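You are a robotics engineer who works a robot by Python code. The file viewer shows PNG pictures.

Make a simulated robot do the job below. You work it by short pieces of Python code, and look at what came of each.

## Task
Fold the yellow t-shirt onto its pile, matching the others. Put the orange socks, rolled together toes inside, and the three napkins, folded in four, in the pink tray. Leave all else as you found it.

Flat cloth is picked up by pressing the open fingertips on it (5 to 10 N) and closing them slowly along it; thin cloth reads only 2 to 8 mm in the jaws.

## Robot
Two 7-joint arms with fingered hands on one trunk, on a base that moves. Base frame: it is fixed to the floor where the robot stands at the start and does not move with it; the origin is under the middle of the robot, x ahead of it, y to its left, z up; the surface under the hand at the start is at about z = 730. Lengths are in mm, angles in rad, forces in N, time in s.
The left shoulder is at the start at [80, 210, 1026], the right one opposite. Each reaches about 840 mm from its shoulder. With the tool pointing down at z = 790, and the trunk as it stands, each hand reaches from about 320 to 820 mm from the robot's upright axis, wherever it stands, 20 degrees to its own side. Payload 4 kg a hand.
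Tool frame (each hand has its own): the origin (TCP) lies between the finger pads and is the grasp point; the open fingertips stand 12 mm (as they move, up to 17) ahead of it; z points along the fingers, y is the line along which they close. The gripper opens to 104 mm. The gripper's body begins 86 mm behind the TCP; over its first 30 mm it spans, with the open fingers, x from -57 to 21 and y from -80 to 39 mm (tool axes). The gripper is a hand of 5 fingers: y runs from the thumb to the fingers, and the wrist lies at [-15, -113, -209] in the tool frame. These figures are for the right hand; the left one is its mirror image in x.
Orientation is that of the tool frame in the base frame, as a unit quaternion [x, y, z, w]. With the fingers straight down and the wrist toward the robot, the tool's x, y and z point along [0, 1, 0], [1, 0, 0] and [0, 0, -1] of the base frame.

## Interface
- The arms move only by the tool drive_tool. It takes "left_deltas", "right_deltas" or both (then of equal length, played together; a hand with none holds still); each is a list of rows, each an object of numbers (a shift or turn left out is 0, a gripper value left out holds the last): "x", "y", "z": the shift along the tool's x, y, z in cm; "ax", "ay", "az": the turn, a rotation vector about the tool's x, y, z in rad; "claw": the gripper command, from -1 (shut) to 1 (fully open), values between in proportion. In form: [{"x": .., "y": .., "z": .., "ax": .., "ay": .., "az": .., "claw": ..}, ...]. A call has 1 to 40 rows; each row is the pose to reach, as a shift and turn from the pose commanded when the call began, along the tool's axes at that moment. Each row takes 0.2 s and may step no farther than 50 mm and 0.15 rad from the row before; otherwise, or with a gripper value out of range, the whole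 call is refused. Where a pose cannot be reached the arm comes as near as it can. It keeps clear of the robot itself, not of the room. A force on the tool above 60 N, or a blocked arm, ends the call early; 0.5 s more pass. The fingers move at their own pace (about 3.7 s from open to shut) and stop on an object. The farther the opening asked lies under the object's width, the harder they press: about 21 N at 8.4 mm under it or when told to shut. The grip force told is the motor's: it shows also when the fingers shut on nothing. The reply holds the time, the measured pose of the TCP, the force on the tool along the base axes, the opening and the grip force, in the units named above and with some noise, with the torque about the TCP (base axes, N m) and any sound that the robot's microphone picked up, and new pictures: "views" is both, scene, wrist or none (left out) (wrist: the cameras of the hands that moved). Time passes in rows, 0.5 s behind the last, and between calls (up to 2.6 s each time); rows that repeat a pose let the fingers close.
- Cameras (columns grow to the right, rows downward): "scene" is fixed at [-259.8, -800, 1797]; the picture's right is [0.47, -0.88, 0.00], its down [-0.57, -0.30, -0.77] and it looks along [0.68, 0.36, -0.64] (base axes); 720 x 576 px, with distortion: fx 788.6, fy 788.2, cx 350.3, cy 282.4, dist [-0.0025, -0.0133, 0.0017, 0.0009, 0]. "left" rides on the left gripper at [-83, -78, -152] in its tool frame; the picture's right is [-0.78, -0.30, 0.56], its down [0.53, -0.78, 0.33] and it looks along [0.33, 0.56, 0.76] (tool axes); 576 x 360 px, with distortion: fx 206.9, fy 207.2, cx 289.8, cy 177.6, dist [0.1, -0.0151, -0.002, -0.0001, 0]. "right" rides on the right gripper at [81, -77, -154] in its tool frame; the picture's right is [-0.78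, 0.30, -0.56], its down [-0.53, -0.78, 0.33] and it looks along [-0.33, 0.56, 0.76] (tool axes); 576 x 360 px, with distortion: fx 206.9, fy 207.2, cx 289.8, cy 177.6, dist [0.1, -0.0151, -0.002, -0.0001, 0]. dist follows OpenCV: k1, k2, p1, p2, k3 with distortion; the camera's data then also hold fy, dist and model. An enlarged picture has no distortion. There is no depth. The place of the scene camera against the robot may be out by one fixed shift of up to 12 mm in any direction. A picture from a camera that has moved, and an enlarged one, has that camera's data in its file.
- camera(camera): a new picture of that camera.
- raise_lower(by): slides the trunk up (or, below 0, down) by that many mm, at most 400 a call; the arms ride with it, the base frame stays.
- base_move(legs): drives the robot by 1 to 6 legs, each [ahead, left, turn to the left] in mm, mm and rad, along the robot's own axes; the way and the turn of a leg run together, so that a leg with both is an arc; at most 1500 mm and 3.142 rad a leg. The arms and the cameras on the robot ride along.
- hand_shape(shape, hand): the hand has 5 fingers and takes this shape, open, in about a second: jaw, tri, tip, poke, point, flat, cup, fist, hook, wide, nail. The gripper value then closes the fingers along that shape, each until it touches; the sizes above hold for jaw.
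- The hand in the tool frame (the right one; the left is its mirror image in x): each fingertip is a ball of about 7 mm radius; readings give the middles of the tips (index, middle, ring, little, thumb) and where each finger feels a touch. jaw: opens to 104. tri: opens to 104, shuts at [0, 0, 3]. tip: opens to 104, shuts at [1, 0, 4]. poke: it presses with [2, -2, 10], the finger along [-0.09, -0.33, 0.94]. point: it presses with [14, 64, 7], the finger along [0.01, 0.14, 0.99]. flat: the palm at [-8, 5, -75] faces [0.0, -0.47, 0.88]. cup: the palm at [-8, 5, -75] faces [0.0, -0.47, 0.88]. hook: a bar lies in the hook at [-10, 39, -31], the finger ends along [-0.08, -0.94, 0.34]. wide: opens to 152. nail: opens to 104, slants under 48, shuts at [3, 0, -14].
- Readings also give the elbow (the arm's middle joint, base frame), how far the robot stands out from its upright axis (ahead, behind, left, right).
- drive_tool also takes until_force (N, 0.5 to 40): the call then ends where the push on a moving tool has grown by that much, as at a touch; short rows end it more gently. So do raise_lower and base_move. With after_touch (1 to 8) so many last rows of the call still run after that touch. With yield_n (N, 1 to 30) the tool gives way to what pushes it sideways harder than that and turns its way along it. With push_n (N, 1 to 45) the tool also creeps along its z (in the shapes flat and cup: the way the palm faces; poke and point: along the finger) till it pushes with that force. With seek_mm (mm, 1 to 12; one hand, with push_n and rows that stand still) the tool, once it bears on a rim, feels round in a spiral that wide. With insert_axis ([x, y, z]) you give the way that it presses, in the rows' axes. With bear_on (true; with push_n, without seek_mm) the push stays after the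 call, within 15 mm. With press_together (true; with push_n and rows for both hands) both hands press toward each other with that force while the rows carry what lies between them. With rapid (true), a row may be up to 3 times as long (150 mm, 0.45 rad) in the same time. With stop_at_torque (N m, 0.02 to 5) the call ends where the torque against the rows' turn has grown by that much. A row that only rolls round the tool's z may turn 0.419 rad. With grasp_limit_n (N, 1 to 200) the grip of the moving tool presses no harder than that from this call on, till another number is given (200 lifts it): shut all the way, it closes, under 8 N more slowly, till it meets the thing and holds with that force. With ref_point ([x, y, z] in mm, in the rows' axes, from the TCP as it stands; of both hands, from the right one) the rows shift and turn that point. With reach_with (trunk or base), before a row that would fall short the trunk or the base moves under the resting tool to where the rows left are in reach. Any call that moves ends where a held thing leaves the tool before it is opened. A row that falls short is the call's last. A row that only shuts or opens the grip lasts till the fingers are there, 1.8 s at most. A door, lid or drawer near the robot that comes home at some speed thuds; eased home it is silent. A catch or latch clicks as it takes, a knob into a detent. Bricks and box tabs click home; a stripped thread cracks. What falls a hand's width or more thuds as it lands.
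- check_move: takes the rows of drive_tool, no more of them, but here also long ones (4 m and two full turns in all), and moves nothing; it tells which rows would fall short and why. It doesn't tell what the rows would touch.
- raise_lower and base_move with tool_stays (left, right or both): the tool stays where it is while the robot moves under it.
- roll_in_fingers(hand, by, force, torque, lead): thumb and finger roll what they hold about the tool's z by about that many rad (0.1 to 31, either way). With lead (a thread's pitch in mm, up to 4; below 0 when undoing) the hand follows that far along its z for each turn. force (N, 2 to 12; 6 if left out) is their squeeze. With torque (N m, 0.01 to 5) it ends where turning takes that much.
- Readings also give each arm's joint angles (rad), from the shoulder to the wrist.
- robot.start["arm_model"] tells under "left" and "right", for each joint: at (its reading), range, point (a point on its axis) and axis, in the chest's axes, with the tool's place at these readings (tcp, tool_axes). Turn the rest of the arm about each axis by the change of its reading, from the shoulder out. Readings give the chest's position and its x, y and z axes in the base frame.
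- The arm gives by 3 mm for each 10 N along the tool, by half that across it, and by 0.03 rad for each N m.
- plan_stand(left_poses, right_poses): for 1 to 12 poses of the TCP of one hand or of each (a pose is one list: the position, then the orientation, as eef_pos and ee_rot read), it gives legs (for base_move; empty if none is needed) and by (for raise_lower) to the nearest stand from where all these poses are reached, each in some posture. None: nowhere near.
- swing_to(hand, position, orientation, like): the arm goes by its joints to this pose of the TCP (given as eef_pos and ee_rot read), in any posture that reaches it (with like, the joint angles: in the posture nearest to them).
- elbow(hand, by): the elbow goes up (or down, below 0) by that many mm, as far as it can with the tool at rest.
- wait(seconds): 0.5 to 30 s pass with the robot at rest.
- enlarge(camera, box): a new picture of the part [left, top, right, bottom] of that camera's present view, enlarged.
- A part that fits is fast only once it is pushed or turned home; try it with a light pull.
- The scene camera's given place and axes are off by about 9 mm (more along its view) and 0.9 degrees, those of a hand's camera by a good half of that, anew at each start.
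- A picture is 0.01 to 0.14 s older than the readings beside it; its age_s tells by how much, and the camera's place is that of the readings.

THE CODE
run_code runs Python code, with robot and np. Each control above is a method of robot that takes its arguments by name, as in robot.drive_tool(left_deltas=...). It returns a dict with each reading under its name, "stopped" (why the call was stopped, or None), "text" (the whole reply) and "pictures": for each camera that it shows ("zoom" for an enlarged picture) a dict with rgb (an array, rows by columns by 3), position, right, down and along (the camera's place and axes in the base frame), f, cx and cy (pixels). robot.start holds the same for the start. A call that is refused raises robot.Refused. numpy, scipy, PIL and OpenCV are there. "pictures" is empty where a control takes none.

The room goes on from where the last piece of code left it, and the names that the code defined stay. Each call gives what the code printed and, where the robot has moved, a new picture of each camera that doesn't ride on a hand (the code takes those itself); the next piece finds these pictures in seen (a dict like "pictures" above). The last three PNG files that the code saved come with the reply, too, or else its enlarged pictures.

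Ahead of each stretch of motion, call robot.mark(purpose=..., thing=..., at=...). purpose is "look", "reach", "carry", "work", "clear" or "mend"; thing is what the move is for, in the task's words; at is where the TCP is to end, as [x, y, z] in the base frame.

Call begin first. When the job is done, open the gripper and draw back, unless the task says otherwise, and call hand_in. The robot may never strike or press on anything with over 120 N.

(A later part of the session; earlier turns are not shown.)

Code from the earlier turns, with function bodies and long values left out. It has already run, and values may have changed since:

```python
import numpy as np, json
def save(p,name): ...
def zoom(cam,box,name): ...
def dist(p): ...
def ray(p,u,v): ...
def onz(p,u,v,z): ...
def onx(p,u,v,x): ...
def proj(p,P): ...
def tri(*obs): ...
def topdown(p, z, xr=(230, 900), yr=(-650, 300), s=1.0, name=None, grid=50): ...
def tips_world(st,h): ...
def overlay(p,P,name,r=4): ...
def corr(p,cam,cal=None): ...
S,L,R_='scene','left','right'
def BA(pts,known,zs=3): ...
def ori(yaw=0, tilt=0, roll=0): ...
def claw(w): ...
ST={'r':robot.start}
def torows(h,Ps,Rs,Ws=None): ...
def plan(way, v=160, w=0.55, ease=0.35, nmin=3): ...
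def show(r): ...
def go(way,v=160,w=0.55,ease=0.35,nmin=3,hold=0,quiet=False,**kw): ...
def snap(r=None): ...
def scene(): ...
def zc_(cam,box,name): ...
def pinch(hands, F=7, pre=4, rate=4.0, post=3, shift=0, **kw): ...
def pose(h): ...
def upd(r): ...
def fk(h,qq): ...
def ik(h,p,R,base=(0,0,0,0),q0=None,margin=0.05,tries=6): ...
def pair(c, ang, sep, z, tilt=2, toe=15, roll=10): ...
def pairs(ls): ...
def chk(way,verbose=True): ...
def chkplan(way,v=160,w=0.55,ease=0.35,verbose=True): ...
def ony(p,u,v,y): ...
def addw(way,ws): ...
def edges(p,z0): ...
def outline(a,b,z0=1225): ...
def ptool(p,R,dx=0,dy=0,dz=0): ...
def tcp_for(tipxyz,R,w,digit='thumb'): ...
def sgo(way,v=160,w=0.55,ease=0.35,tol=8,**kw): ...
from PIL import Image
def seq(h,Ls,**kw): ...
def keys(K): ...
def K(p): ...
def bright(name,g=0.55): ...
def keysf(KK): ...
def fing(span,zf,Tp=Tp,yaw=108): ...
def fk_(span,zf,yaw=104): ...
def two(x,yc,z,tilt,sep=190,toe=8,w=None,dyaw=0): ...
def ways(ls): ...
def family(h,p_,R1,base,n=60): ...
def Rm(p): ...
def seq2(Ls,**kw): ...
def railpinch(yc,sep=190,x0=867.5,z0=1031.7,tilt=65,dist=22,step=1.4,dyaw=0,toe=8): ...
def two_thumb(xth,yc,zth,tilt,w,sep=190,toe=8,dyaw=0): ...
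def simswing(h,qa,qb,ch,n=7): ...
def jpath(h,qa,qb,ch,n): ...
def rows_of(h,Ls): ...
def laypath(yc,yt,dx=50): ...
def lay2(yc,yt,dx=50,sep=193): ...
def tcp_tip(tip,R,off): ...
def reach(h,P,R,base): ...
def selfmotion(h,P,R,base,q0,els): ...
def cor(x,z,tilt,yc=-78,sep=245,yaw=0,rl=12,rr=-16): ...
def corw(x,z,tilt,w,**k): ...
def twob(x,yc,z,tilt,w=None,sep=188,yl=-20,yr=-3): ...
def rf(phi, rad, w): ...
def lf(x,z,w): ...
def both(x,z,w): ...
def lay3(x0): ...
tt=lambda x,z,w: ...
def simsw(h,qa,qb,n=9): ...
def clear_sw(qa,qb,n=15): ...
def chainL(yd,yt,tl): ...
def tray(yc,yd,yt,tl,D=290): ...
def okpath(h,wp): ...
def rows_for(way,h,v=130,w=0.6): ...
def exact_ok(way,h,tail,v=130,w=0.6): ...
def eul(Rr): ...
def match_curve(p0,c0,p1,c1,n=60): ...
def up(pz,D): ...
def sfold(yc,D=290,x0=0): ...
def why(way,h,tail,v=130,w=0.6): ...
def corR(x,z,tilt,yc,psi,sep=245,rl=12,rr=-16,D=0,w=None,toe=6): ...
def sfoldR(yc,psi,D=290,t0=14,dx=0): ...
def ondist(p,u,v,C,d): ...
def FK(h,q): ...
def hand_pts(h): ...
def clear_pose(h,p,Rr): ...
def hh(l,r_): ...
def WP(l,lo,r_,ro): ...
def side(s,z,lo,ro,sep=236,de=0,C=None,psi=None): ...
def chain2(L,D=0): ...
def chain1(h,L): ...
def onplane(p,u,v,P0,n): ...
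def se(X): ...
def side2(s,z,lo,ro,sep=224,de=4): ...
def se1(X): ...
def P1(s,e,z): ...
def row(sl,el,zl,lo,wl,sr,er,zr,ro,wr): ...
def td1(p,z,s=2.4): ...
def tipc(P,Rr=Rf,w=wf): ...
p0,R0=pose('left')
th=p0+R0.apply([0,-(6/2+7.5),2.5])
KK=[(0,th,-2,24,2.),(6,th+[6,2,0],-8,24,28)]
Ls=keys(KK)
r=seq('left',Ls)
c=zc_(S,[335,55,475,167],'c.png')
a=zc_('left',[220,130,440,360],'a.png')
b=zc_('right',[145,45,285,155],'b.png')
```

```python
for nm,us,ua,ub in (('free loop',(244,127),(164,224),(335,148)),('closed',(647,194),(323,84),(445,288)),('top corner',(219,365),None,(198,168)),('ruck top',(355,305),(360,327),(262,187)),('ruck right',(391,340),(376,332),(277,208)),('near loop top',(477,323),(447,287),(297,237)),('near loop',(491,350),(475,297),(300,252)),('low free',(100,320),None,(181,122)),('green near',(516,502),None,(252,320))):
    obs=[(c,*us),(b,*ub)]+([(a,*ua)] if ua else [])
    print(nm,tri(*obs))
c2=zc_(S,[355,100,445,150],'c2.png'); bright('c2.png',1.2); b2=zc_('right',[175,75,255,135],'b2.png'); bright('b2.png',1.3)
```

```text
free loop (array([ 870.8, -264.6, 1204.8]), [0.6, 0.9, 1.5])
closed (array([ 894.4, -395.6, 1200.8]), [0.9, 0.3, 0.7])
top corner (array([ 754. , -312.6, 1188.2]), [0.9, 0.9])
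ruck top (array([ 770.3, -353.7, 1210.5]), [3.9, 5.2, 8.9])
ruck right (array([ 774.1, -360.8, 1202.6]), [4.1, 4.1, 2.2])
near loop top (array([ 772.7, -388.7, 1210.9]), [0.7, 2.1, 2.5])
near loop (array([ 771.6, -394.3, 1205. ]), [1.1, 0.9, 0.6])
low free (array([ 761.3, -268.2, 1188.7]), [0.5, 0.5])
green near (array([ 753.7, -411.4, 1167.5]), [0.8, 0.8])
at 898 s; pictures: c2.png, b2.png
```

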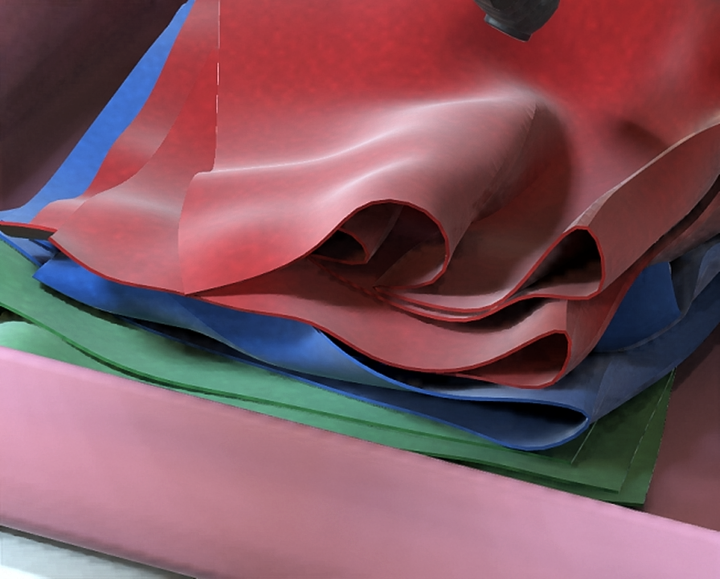

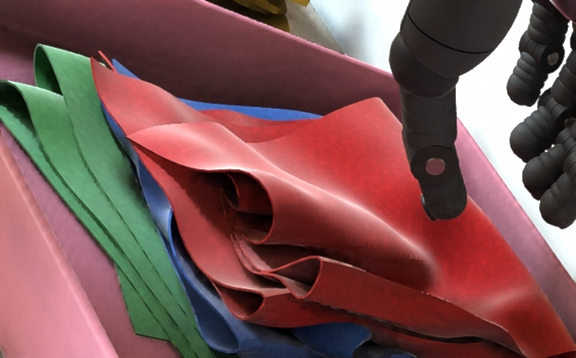

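```python
Rt=ori(-4,22,0); wt=38
T=lambda p: (tcp_for(p,Rt,wt),Rt,wt)
p0,R0=pose('left'); print((p0+R0.apply(ST['r']['left_fingertips'][4])).round())
robot.mark(purpose='work',thing='red napkin',at=[float(v) for v in T([786,-333,1200])[0]])
r=sgo({'left':[T([835,-355,1228]),T([797,-373,1226]),T([787,-374,1201])]},v=70)
r=sgo({'left':[T([786,-333,1200])]},v=35)
c=zc_(S,[335,55,475,167],'c.png'); b=zc_('right',[145,45,285,155],'b.png'); a=zc_('left',[200,110,460,360],'a.png')
```

```text
[ 850. -342. 1218.]
t=899.6 stopped=None
 left p=[810.1, -375.8, 1213.6] F=[-0.7, -0.4, -0.6] w=37.2 f=0.1 elbow=[407.0, -188.0, 1232.0]
 right p=[674.7, -623.4, 1294.5] F=[-1.2, -0.4, -0.2] w=57.0 f=0.1 elbow=[268.0, -670.0, 1371.0]
t=901.5 stopped=None
 left p=[809.3, -334.4, 1212.6] F=[-1.1, -1.8, -0.2] w=37.4 f=0.0 elbow=[401.0, -169.0, 1215.0]
 right p=[674.8, -623.4, 1294.5] F=[-1.1, -0.5, -0.2] w=57.0 f=0.2 elbow=[268.0, -670.0, 1371.0]
at 902 s; pictures: scene, c.png, b.png, a.png
```

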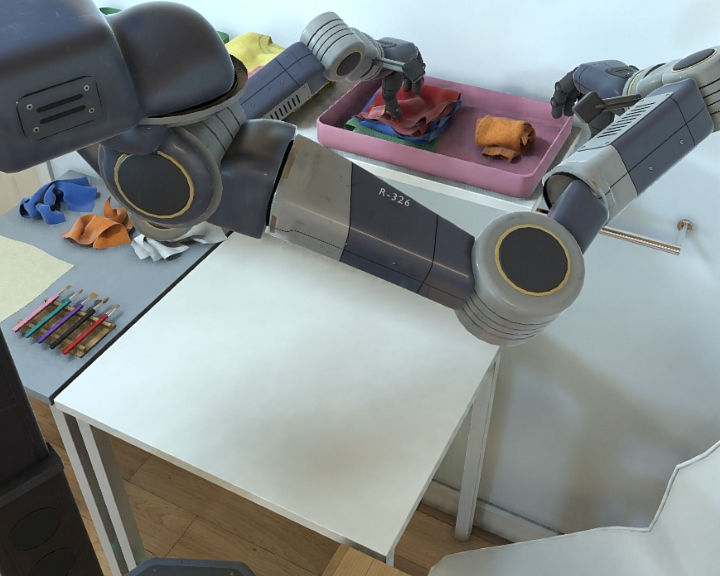

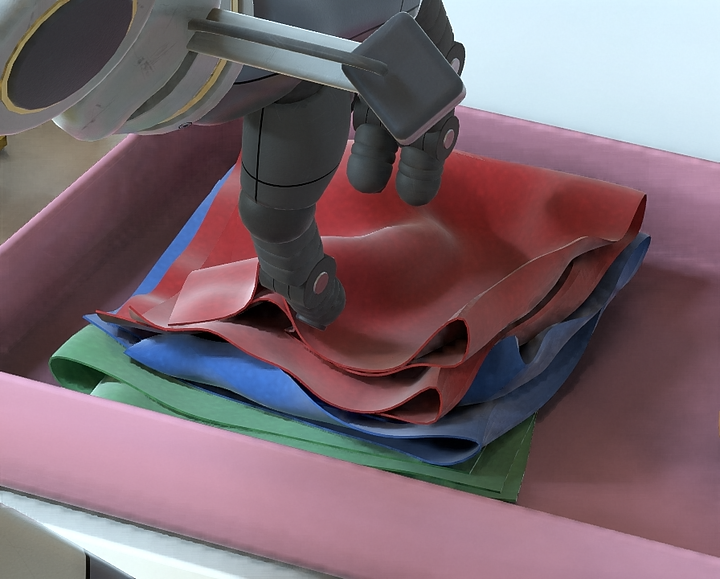

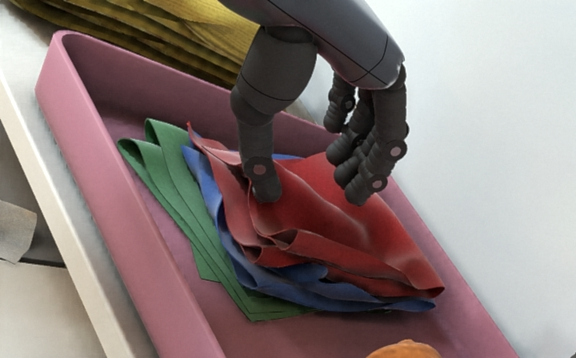

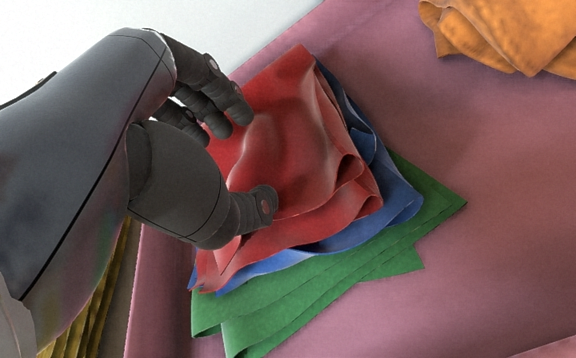

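```python
robot.mark(purpose='work',thing='red napkin',at=[float(v) for v in T([789,-285,1208])[0]])
r=sgo({'left':[T([788,-322,1204]),T([789,-292,1205]),T([789,-280,1218]),T([785,-280,1245])]},v=45)
c=zc_(S,[335,55,475,167],'c.png'); b=zc_('right',[145,45,285,155],'b.png'); a=zc_('left',[200,90,480,330],'a.png')
```

```text
t=904.4 stopped=None
 left p=[809.1, -282.0, 1256.8] F=[-0.6, -1.4, -1.5] w=37.4 f=0.0 elbow=[408.0, -169.0, 1217.0]
 right p=[674.9, -623.4, 1294.4] F=[-1.1, -0.3, -0.2] w=57.0 f=0.0 elbow=[268.0, -670.0, 1371.0]
at 904 s; pictures: scene, c.png, b.png, a.png
```

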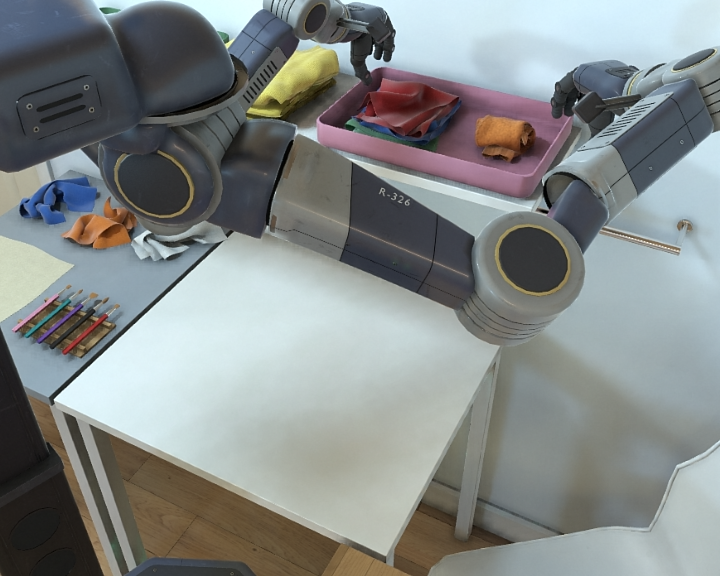

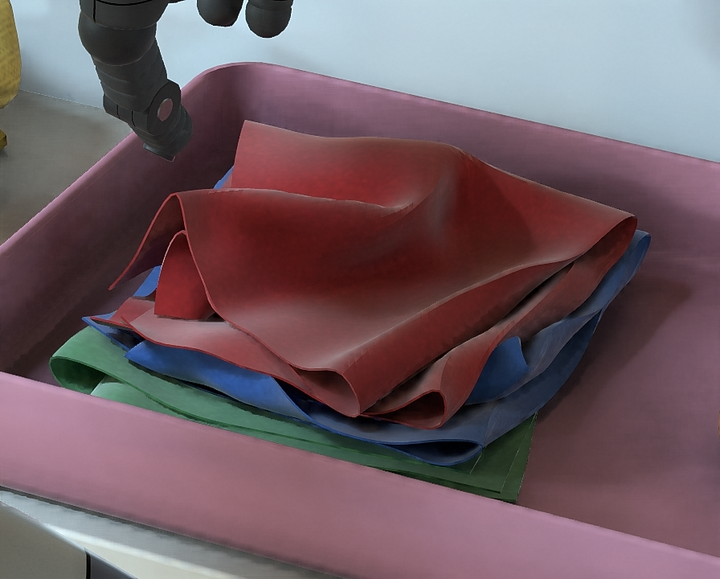

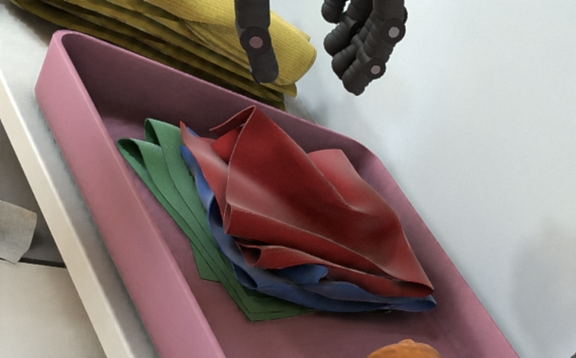

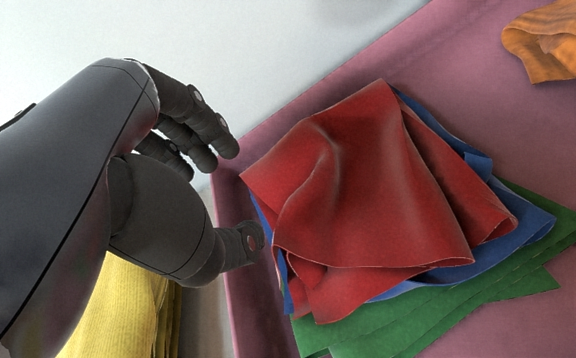

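```python
for nm,us,ua,ub in (('free loop',(245,121),(240,175),(341,150)),('closed',(636,217),(383,79),(433,289)),('top tip',(109,290),None,(210,131)),('tent',(178,194),(273,245),(255,107)),('near right',(360,412),(473,262),(226,233)),('low loop',(444,418),(517,222),(250,264)),('low free',(92,317),(300,318),(182,122)),('hump',(452,145),(305,118),(372,200))):
    obs=[(c,*us),(b,*ub)]+([(a,*ua)] if ua else [])
    print(nm,tri(*obs))
match_curve(c,[(195,260),(215,312),(260,340),(300,368),(335,370)],a,[(273,245),(295,255),(320,264),(360,267),(410,265),(445,258),(465,258),(473,262)])
c2=zc_(S,[345,90,435,150],'c2.png'); bright('c2.png',1.4); a2=zc_('left',[285,215,385,310],'a2.png'); bright('a2.png',1.3)
```

```text
free loop (array([ 876.2, -263.2, 1204.7]), [1.4, 0.2, 1.3])
closed (array([ 883.5, -396.1, 1198.1]), [0.6, 0.5, 0.2])
top tip (array([ 786.2, -258.5, 1184.3]), [0.0, 0.0])
tent (array([ 789.8, -280.9, 1220.8]), [0.5, 0.2, 0.7])
near right (array([ 754. , -360.3, 1183.6]), [0.5, 0.5, 0.9])
low loop (array([ 758.6, -385.4, 1185.6]), [0.4, 2.4, 2.6])
low free (array([ 762.8, -267.5, 1188.3]), [2.5, 0.7, 3.0])
hump (array([ 861.9, -336.3, 1218.6]), [3.9, 7.7, 6.6])
   (195, 260) [298. 256.] (array([ 790.5, -286.1, 1199.3]), [0.1, 0.1])
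   (215, 312) [325. 264.] (array([ 786.2, -295.4, 1185.7]), [0.1, 0.1])
   (260, 340) [367. 267.] (array([ 772.9, -317.1, 1187.8]), [0.2, 0.2])
   (300, 368) [405. 265.] (array([ 765.6, -334.3, 1186.1]), [0.0, 0.0])
   (335, 370) [439. 259.] (array([ 758.1, -349.4, 1192.9]), [0.1, 0.1])
at 904 s; pictures: c2.png, a2.png
```

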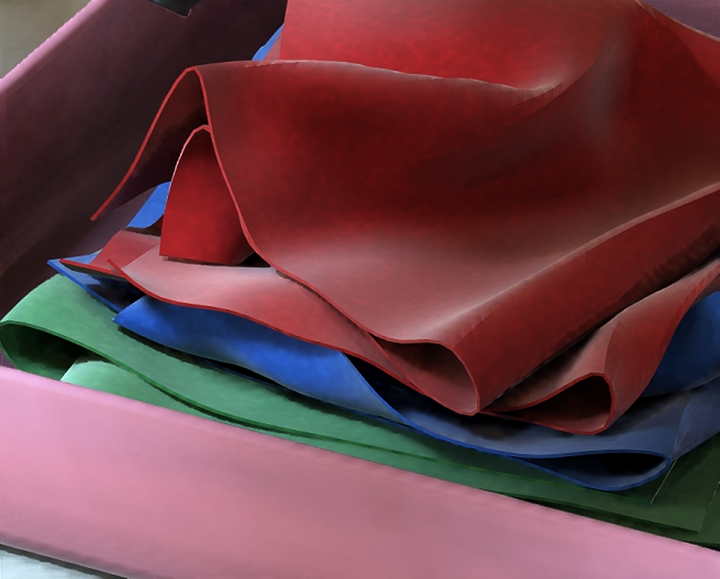

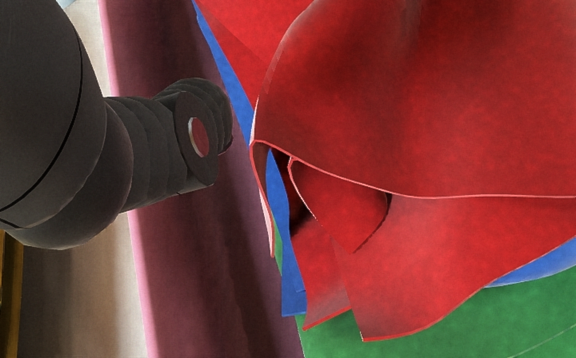

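```python
Rt=ori(-40,25,0); wt=38
T=lambda p: (tcp_for(p,Rt,wt),Rt,wt)
w1={'left':[(tcp_for([786,-310,1243],ori(-25,24),wt),ori(-25,24),wt),T([787,-330,1218]),T([787,-331,1195])]}
print(why(w1,'left',[T([775,-362,1195])[:2],T([775,-362,1250])[:2]],v=70))
robot.mark(purpose='mend',thing='red napkin',at=[float(v) for v in T([780,-350,1195])[0]])
r=sgo(w1,v=70)
r=sgo({'left':[T([781,-349,1195])]},v=30)
c=zc_(S,[335,55,475,167],'c.png'); b=zc_('right',[145,45,285,155],'b.png'); a=zc_('left',[200,110,460,360],'a.png')
```

```text
ok
t=906.8 stopped=None
 left p=[804.5, -345.7, 1208.4] F=[-0.6, -0.7, -0.8] w=37.4 f=0.1 elbow=[421.0, -129.0, 1196.0]
 right p=[674.8, -623.5, 1294.4] F=[-1.1, -0.2, -0.1] w=57.0 f=0.0 elbow=[268.0, -670.0, 1371.0]
t=908.3 stopped=None
 left p=[798.0, -363.6, 1209.1] F=[0.9, -0.4, -1.3] w=37.4 f=0.1 elbow=[417.0, -133.0, 1197.0]
 right p=[674.9, -623.4, 1294.4] F=[-1.2, -0.3, -0.3] w=57.0 f=0.1 elbow=[268.0, -670.0, 1371.0]
at 908 s; pictures: scene, c.png, b.png, a.png
```

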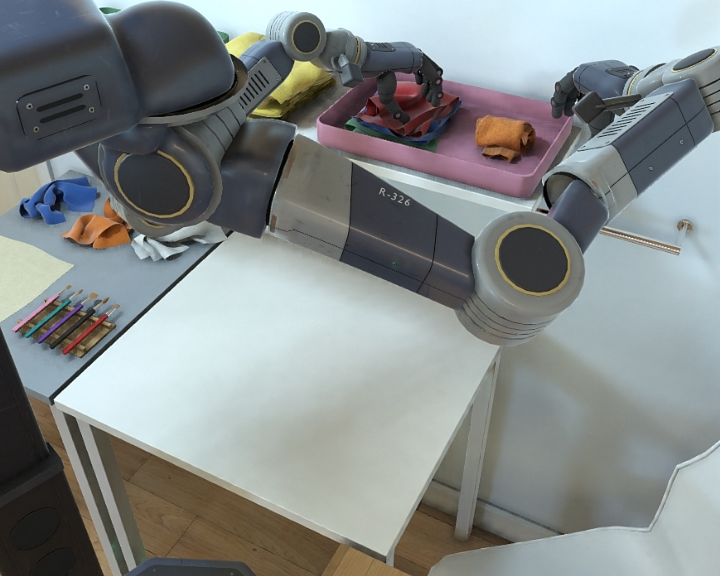

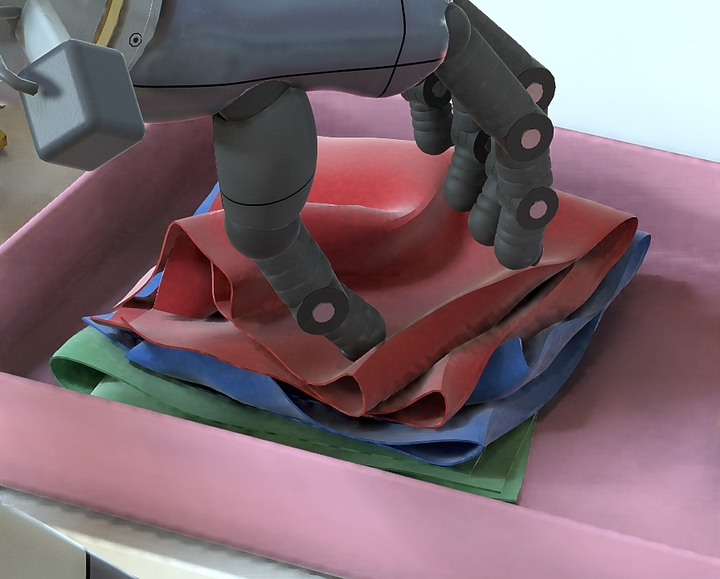

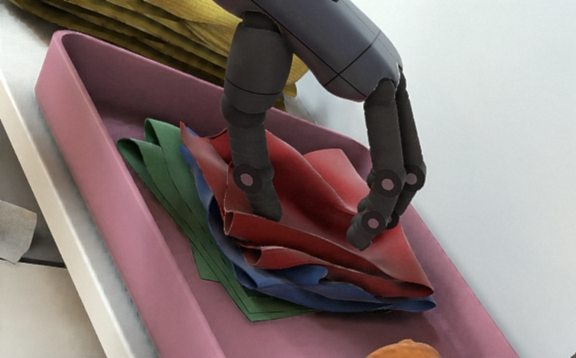

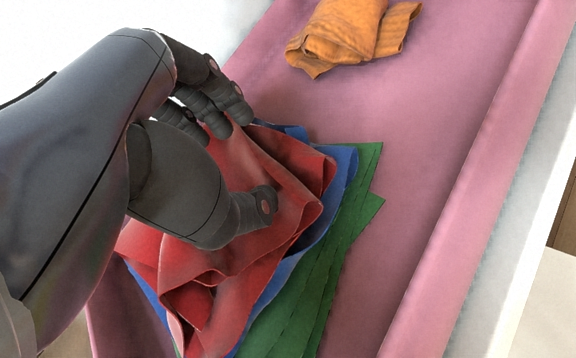

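```python
r=sgo({'left':[T([779,-358,1193]),T([775,-372,1194])]},v=25)
c=zc_(S,[335,55,475,167],'c.png'); b=zc_('right',[145,45,285,155],'b.png'); a=zc_('left',[200,110,460,360],'a.png')
```

```text
t=910.0 stopped=None
 left p=[792.7, -386.5, 1207.0] F=[-0.8, -2.1, -0.7] w=37.4 f=0.0 elbow=[413.0, -143.0, 1202.0]
 right p=[674.8, -623.4, 1294.5] F=[-1.2, -0.4, -0.2] w=57.0 f=0.0 elbow=[268.0, -670.0, 1371.0]
at 910 s; pictures: scene, c.png, b.png, a.png
```

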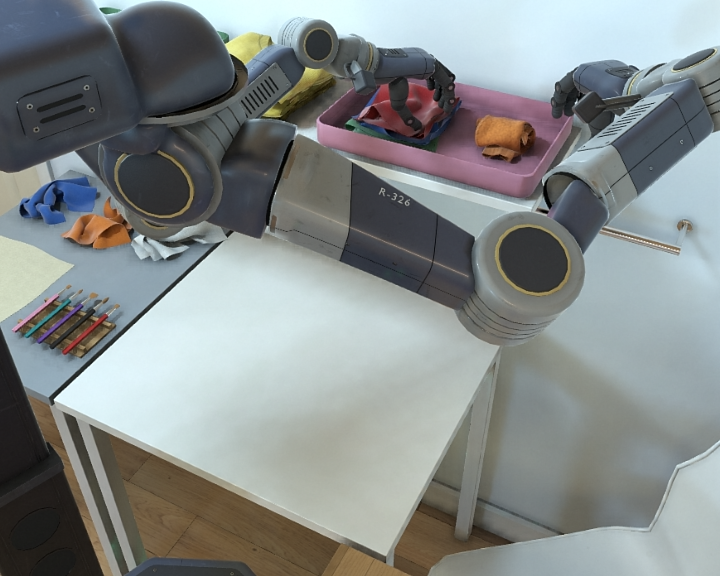

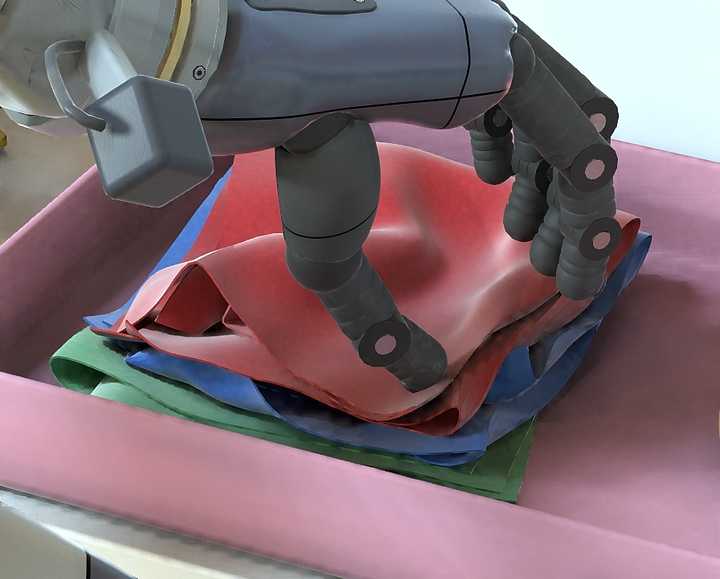

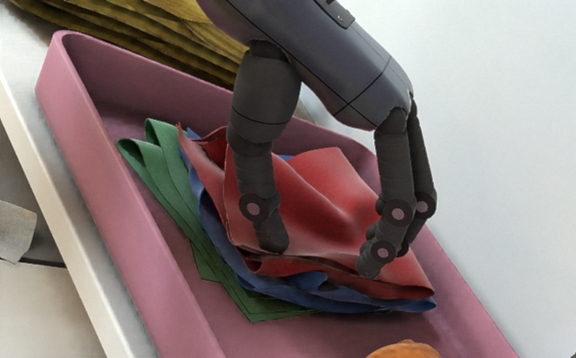

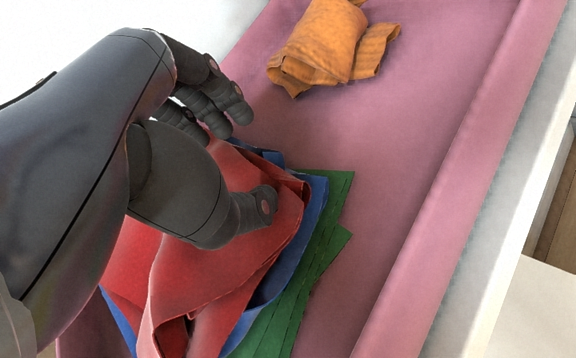

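```python
r=sgo({'left':[T([774,-381,1195])]},v=25)
robot.mark(purpose='clear',thing='red napkin',at=[float(v) for v in T([770,-375,1255])[0]])
r=sgo({'left':[T([774,-381,1215]),T([770,-372,1255])]},v=70)
c=zc_(S,[335,55,475,167],'c.png'); b=zc_('right',[145,45,285,155],'b.png'); a=zc_('left',[200,140,440,360],'a.png')
```

```text
t=911.0 stopped=None
 left p=[791.7, -396.2, 1208.2] F=[-0.6, -0.1, 0.8] w=37.4 f=0.0 elbow=[414.0, -148.0, 1204.0]
 right p=[674.8, -623.5, 1294.4] F=[-1.2, -0.3, -0.2] w=57.0 f=0.0 elbow=[268.0, -670.0, 1371.0]
t=912.7 stopped=None
 left p=[787.8, -386.9, 1269.1] F=[0.3, -1.0, 1.3] w=37.4 f=0.1 elbow=[429.0, -168.0, 1223.0]
 right p=[674.8, -623.5, 1294.4] F=[-1.1, -0.3, -0.3] w=57.0 f=0.1 elbow=[268.0, -670.0, 1371.0]
at 913 s; pictures: scene, c.png, b.png, a.png
```

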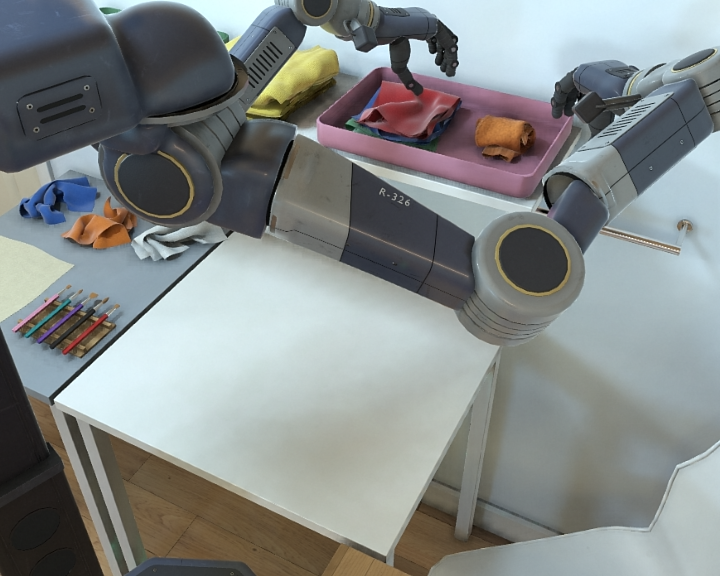

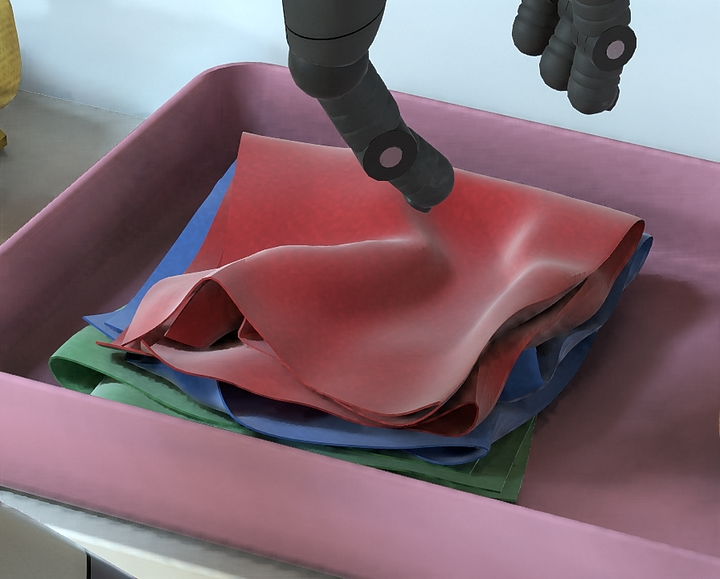

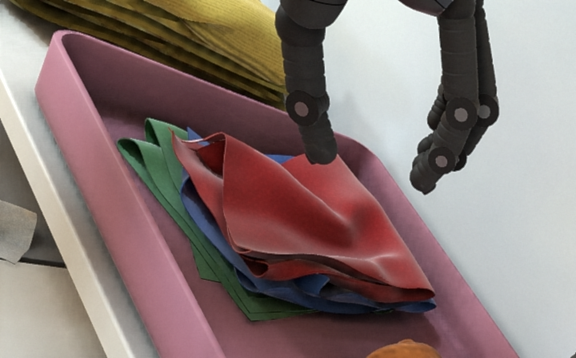

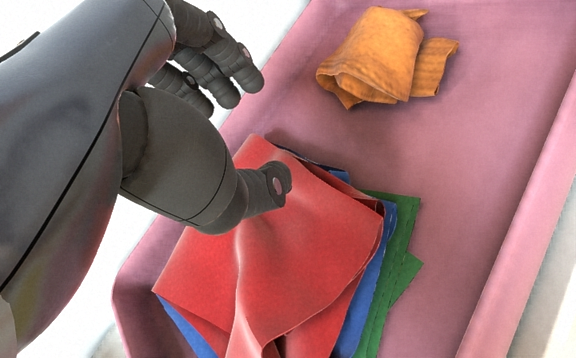

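```python
c2=zc_(S,[345,95,415,145],'c2.png'); bright('c2.png',1.3); b2=zc_('right',[165,68,225,113],'b2.png'); bright('b2.png',1.4)
print('hump',tri((c,210,278),(b,226,133)),'top corner',tri((c,122,345),(b,183,143)),'low corner',tri((c,97,343),(b,173,133)),'near right',tri((c,455,435),(b,257,277)))
Image.fromarray(topdown(c,1190,xr=(700,930),yr=(-430,-225),s=3,grid=25)).save('t.png')
```

```text
hump (array([ 765. , -303.8, 1209.9]), [0.7, 0.7]) top corner (array([ 764. , -274.5, 1179.8]), [0.0, 0.0]) low corner (array([ 760.2, -267.8, 1180.5]), [0.1, 0.1]) near right (array([ 762.9, -387.2, 1178.3]), [0.0, 0.0])
at 913 s; pictures: c2.png, b2.png, t.png
```

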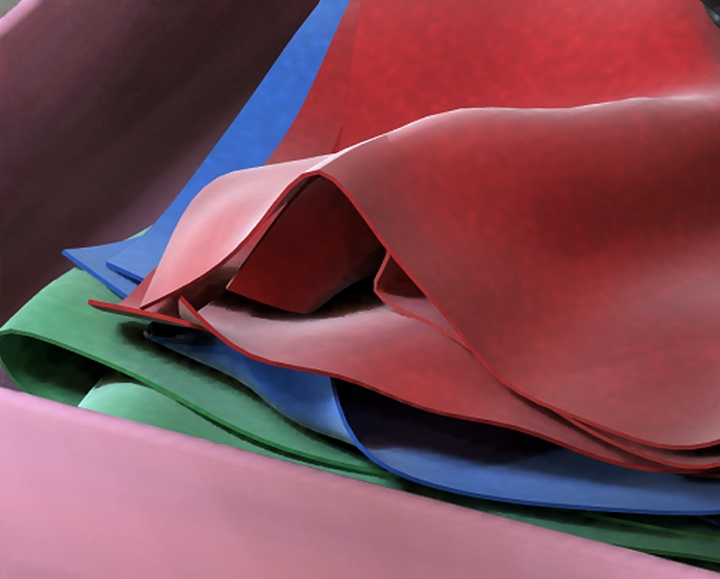

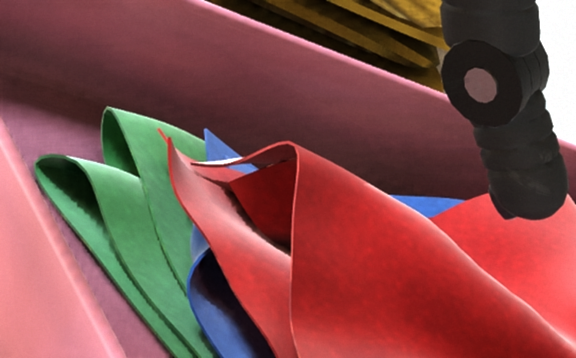

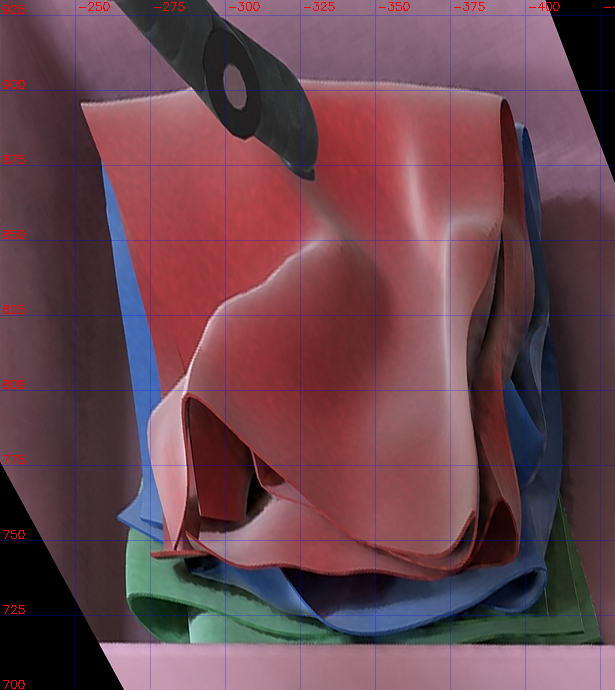

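```python
robot.mark(purpose='work',thing='red napkin',at=[float(v) for v in T([776,-307,1191])[0]])
r=sgo({'left':[T([775,-315,1243]),T([776,-301,1222])]},v=80)
r=sgo({'left':[T([776,-303,1205]),T([776,-307,1191])]},v=25)
c=zc_(S,[335,55,475,167],'c.png'); b2=zc_('right',[165,68,245,128],'b2.png'); bright('b2.png',1.3); a=zc_('left',[220,160,420,340],'a.png')
```

```text
t=914.6 stopped=None
 left p=[793.5, -315.5, 1234.6] F=[0.5, -1.1, -1.0] w=37.4 f=0.1 elbow=[419.0, -129.0, 1196.0]
 right p=[675.0, -623.2, 1294.5] F=[-1.1, -0.5, -0.3] w=57.0 f=0.0 elbow=[268.0, -670.0, 1372.0]
t=916.4 stopped=None
 left p=[793.8, -322.2, 1204.8] F=[0.4, -2.1, 0.1] w=37.4 f=0.1 elbow=[409.0, -117.0, 1187.0]
 right p=[674.9, -623.3, 1294.6] F=[-1.2, -0.5, -0.4] w=57.0 f=0.0 elbow=[268.0, -670.0, 1372.0]
at 916 s; pictures: scene, c.png, b2.png, a.png
```

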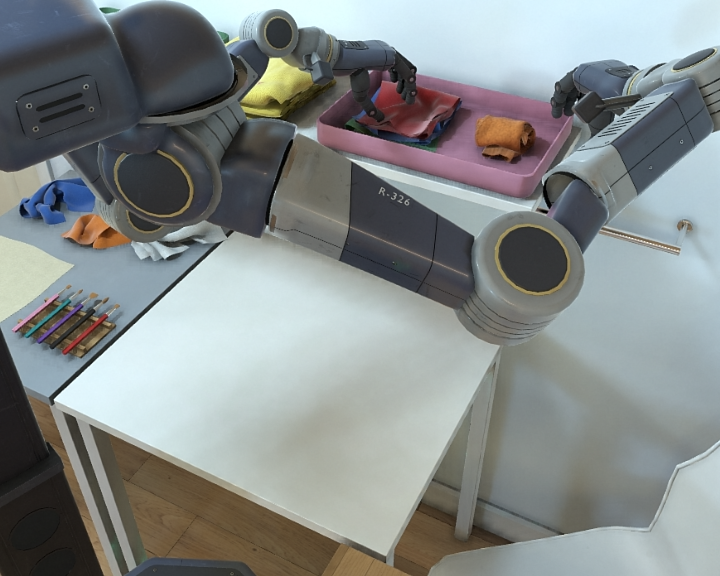

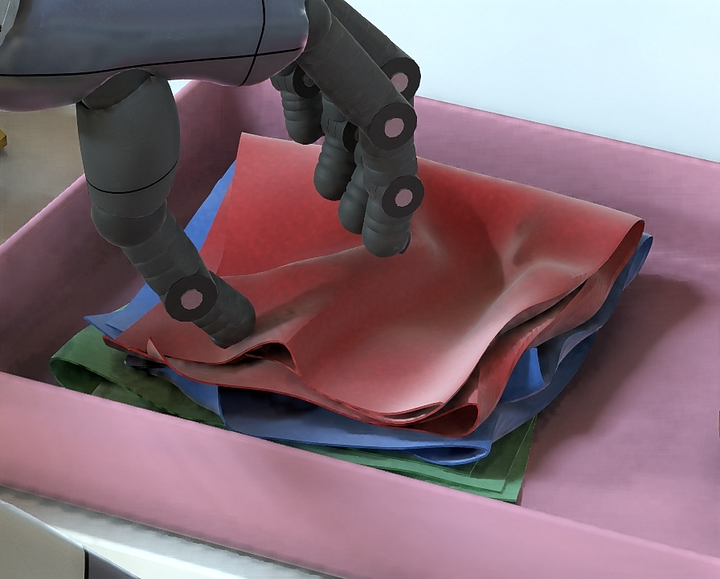

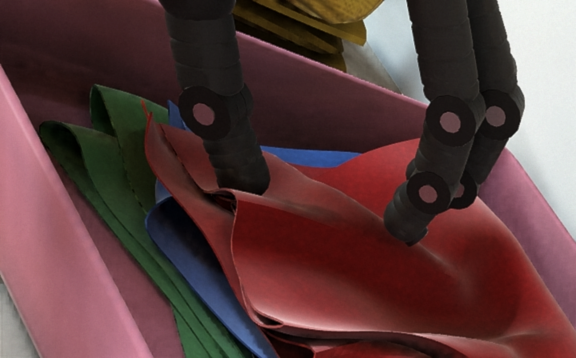

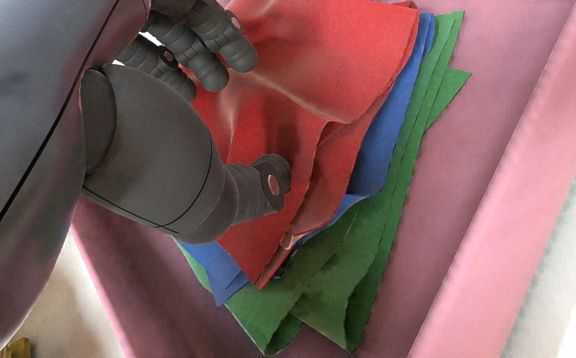

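```python
robot.mark(purpose='clear',thing='red napkin',at=[610,-270,1310])
r=sgo({'left':[T([776,-307,1212]),T([768,-305,1258])]},v=70)
c=zc_(S,[335,55,475,167],'c.png'); b2=zc_('right',[145,45,285,155],'b2.png'); bright('b2.png',1.2); a=zc_('left',[220,140,440,350],'a.png')
```

```text
t=918.2 stopped=None
 left p=[785.4, -319.1, 1271.8] F=[-0.7, -1.2, -0.5] w=37.4 f=0.0 elbow=[429.0, -147.0, 1209.0]
 right p=[674.9, -623.3, 1294.5] F=[-1.2, -0.4, -0.3] w=57.0 f=0.0 elbow=[268.0, -670.1, 1371.0]
at 918 s; pictures: scene, c.png, b2.png, a.png
```

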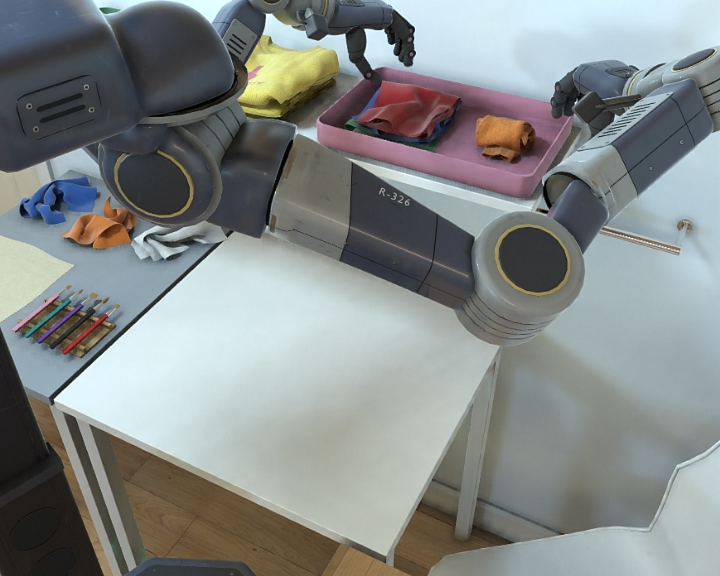

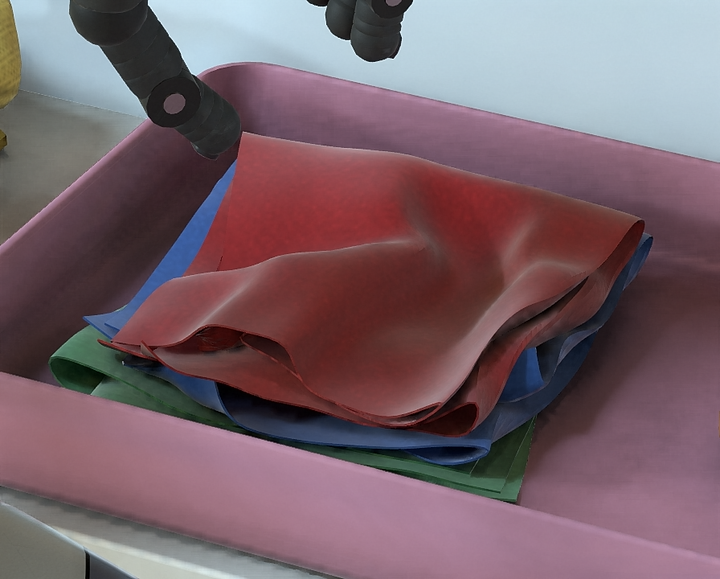

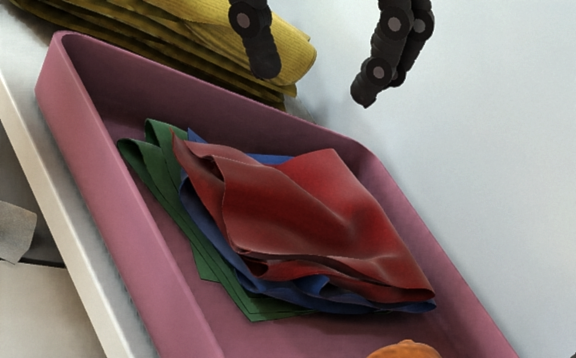

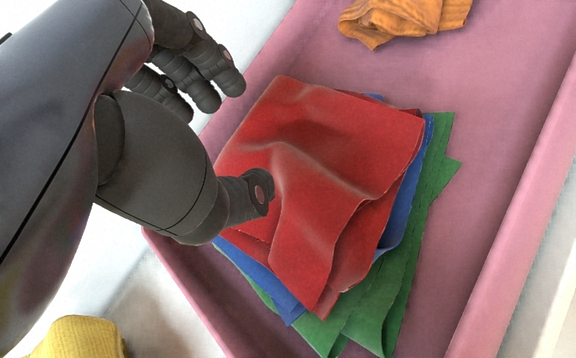

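```python
way={'left':[([720,-300,1305],ori(-38,22),70),([605,-270,1315],ori(-35,15),104)],'right':[([640,-618,1300],ori(42,22),80),([585,-605,1305],ori(38,20),104)]}
ok=chkplan(way,130,0.6); print(ok)
if ok:
    robot.mark(purpose='clear',thing='pink tray',at=[605,-270,1315])
    r=sgo(way,v=130,w=0.6)
    snap(); c=zc_(S,[160,10,590,230],'c.png')
```

```text
True
t=921.3 stopped=None
 left p=[604.8, -269.9, 1314.5] F=[-0.7, -2.5, 0.5] w=98.8 f=0.1 elbow=[384.0, -153.0, 1202.0]
 right p=[585.5, -605.3, 1305.2] F=[0.1, 0.8, 0.1] w=101.0 f=0.1 elbow=[174.0, -675.0, 1365.0]
at 921 s; pictures: scene, l.png, r.png, c.png
```

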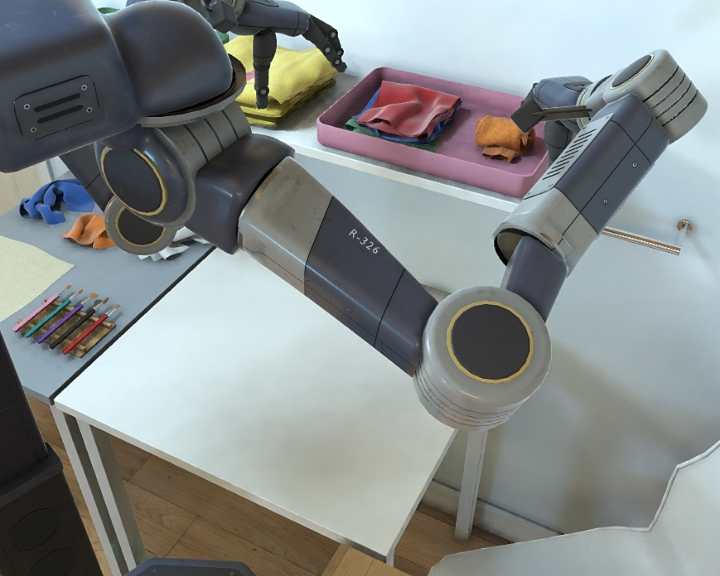

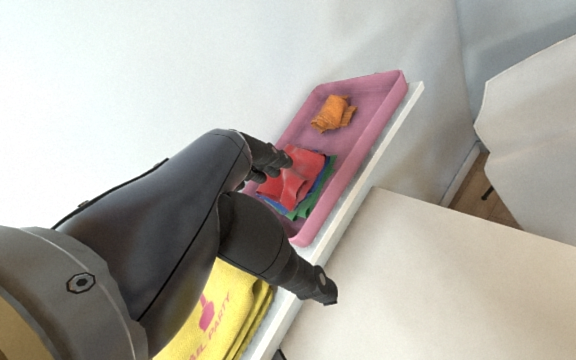

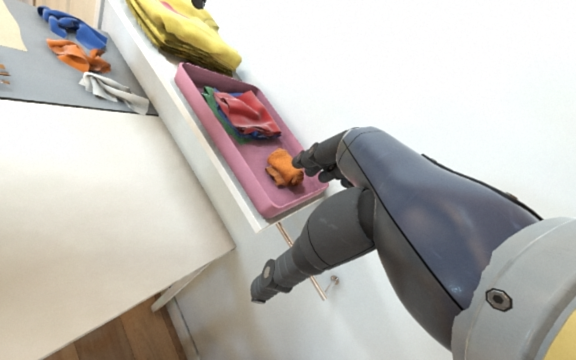

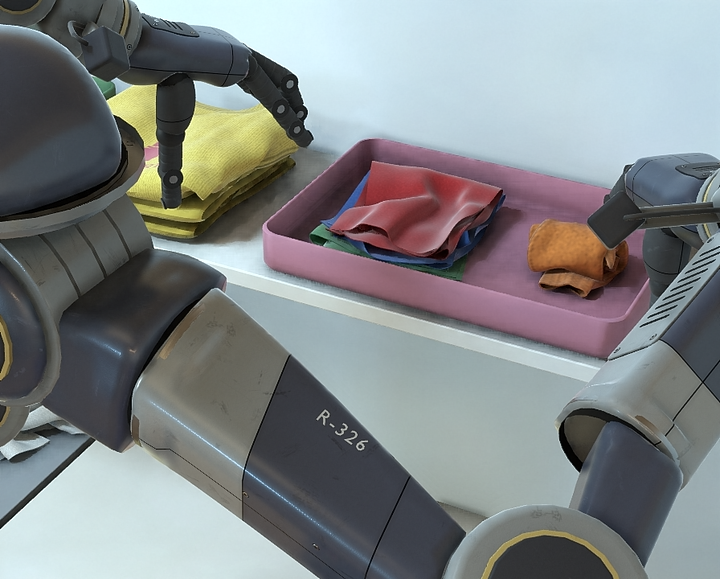

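```python
s0=np.asarray(robot.start['pictures'][S]['rgb']).astype(np.uint8); s1=np.asarray(robot.camera(camera=S)['pictures'][S]['rgb']).astype(np.uint8)
Image.fromarray(np.hstack([s0,s1])).save('t.png')
a=zc_('left',[300,75,380,150],'a.png'); b=zc_('right',[115,0,265,100],'b.png')
```

```text
at 921 s; pictures: t.png, a.png, b.png
```

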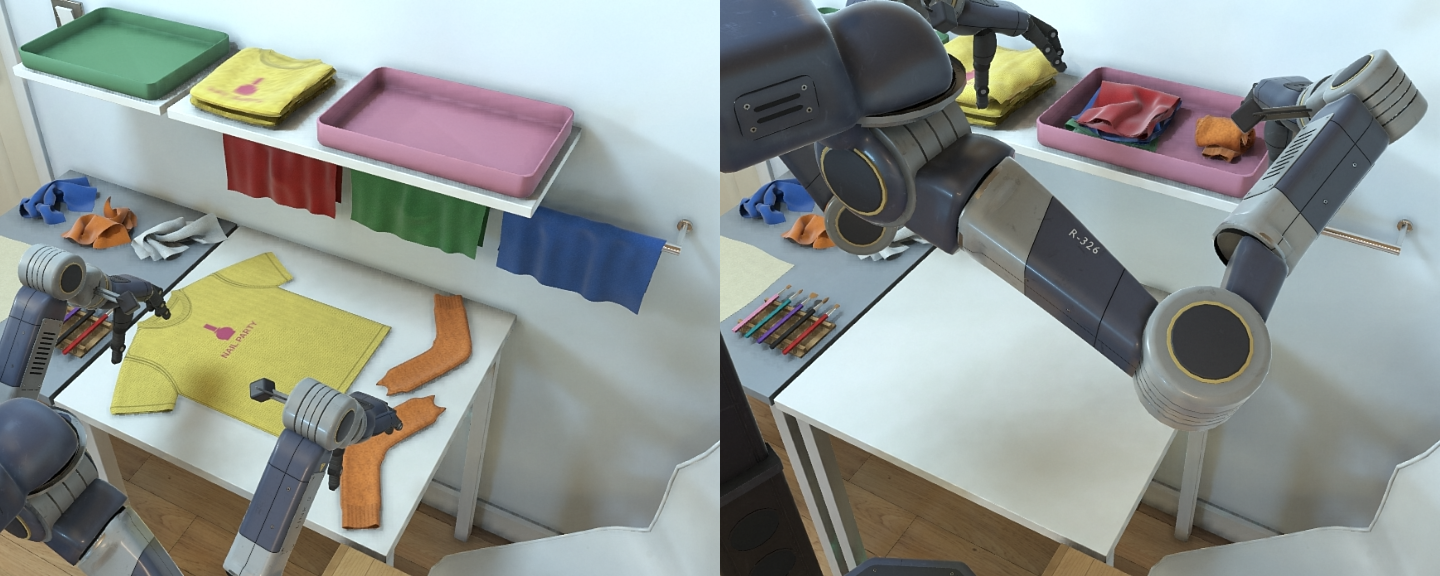

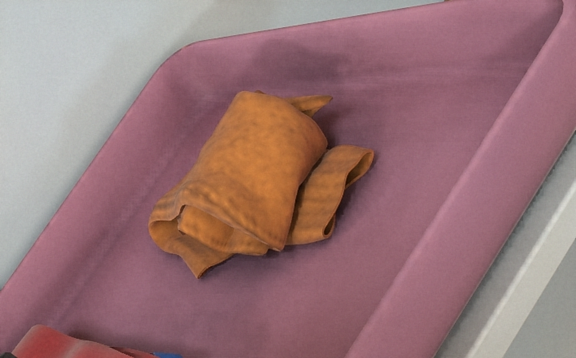

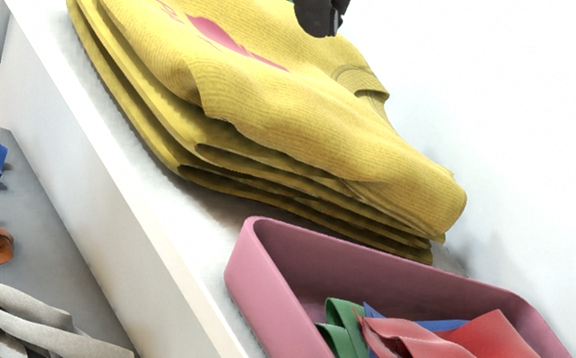

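Request:
hand_in()

```text
Handed in.
```

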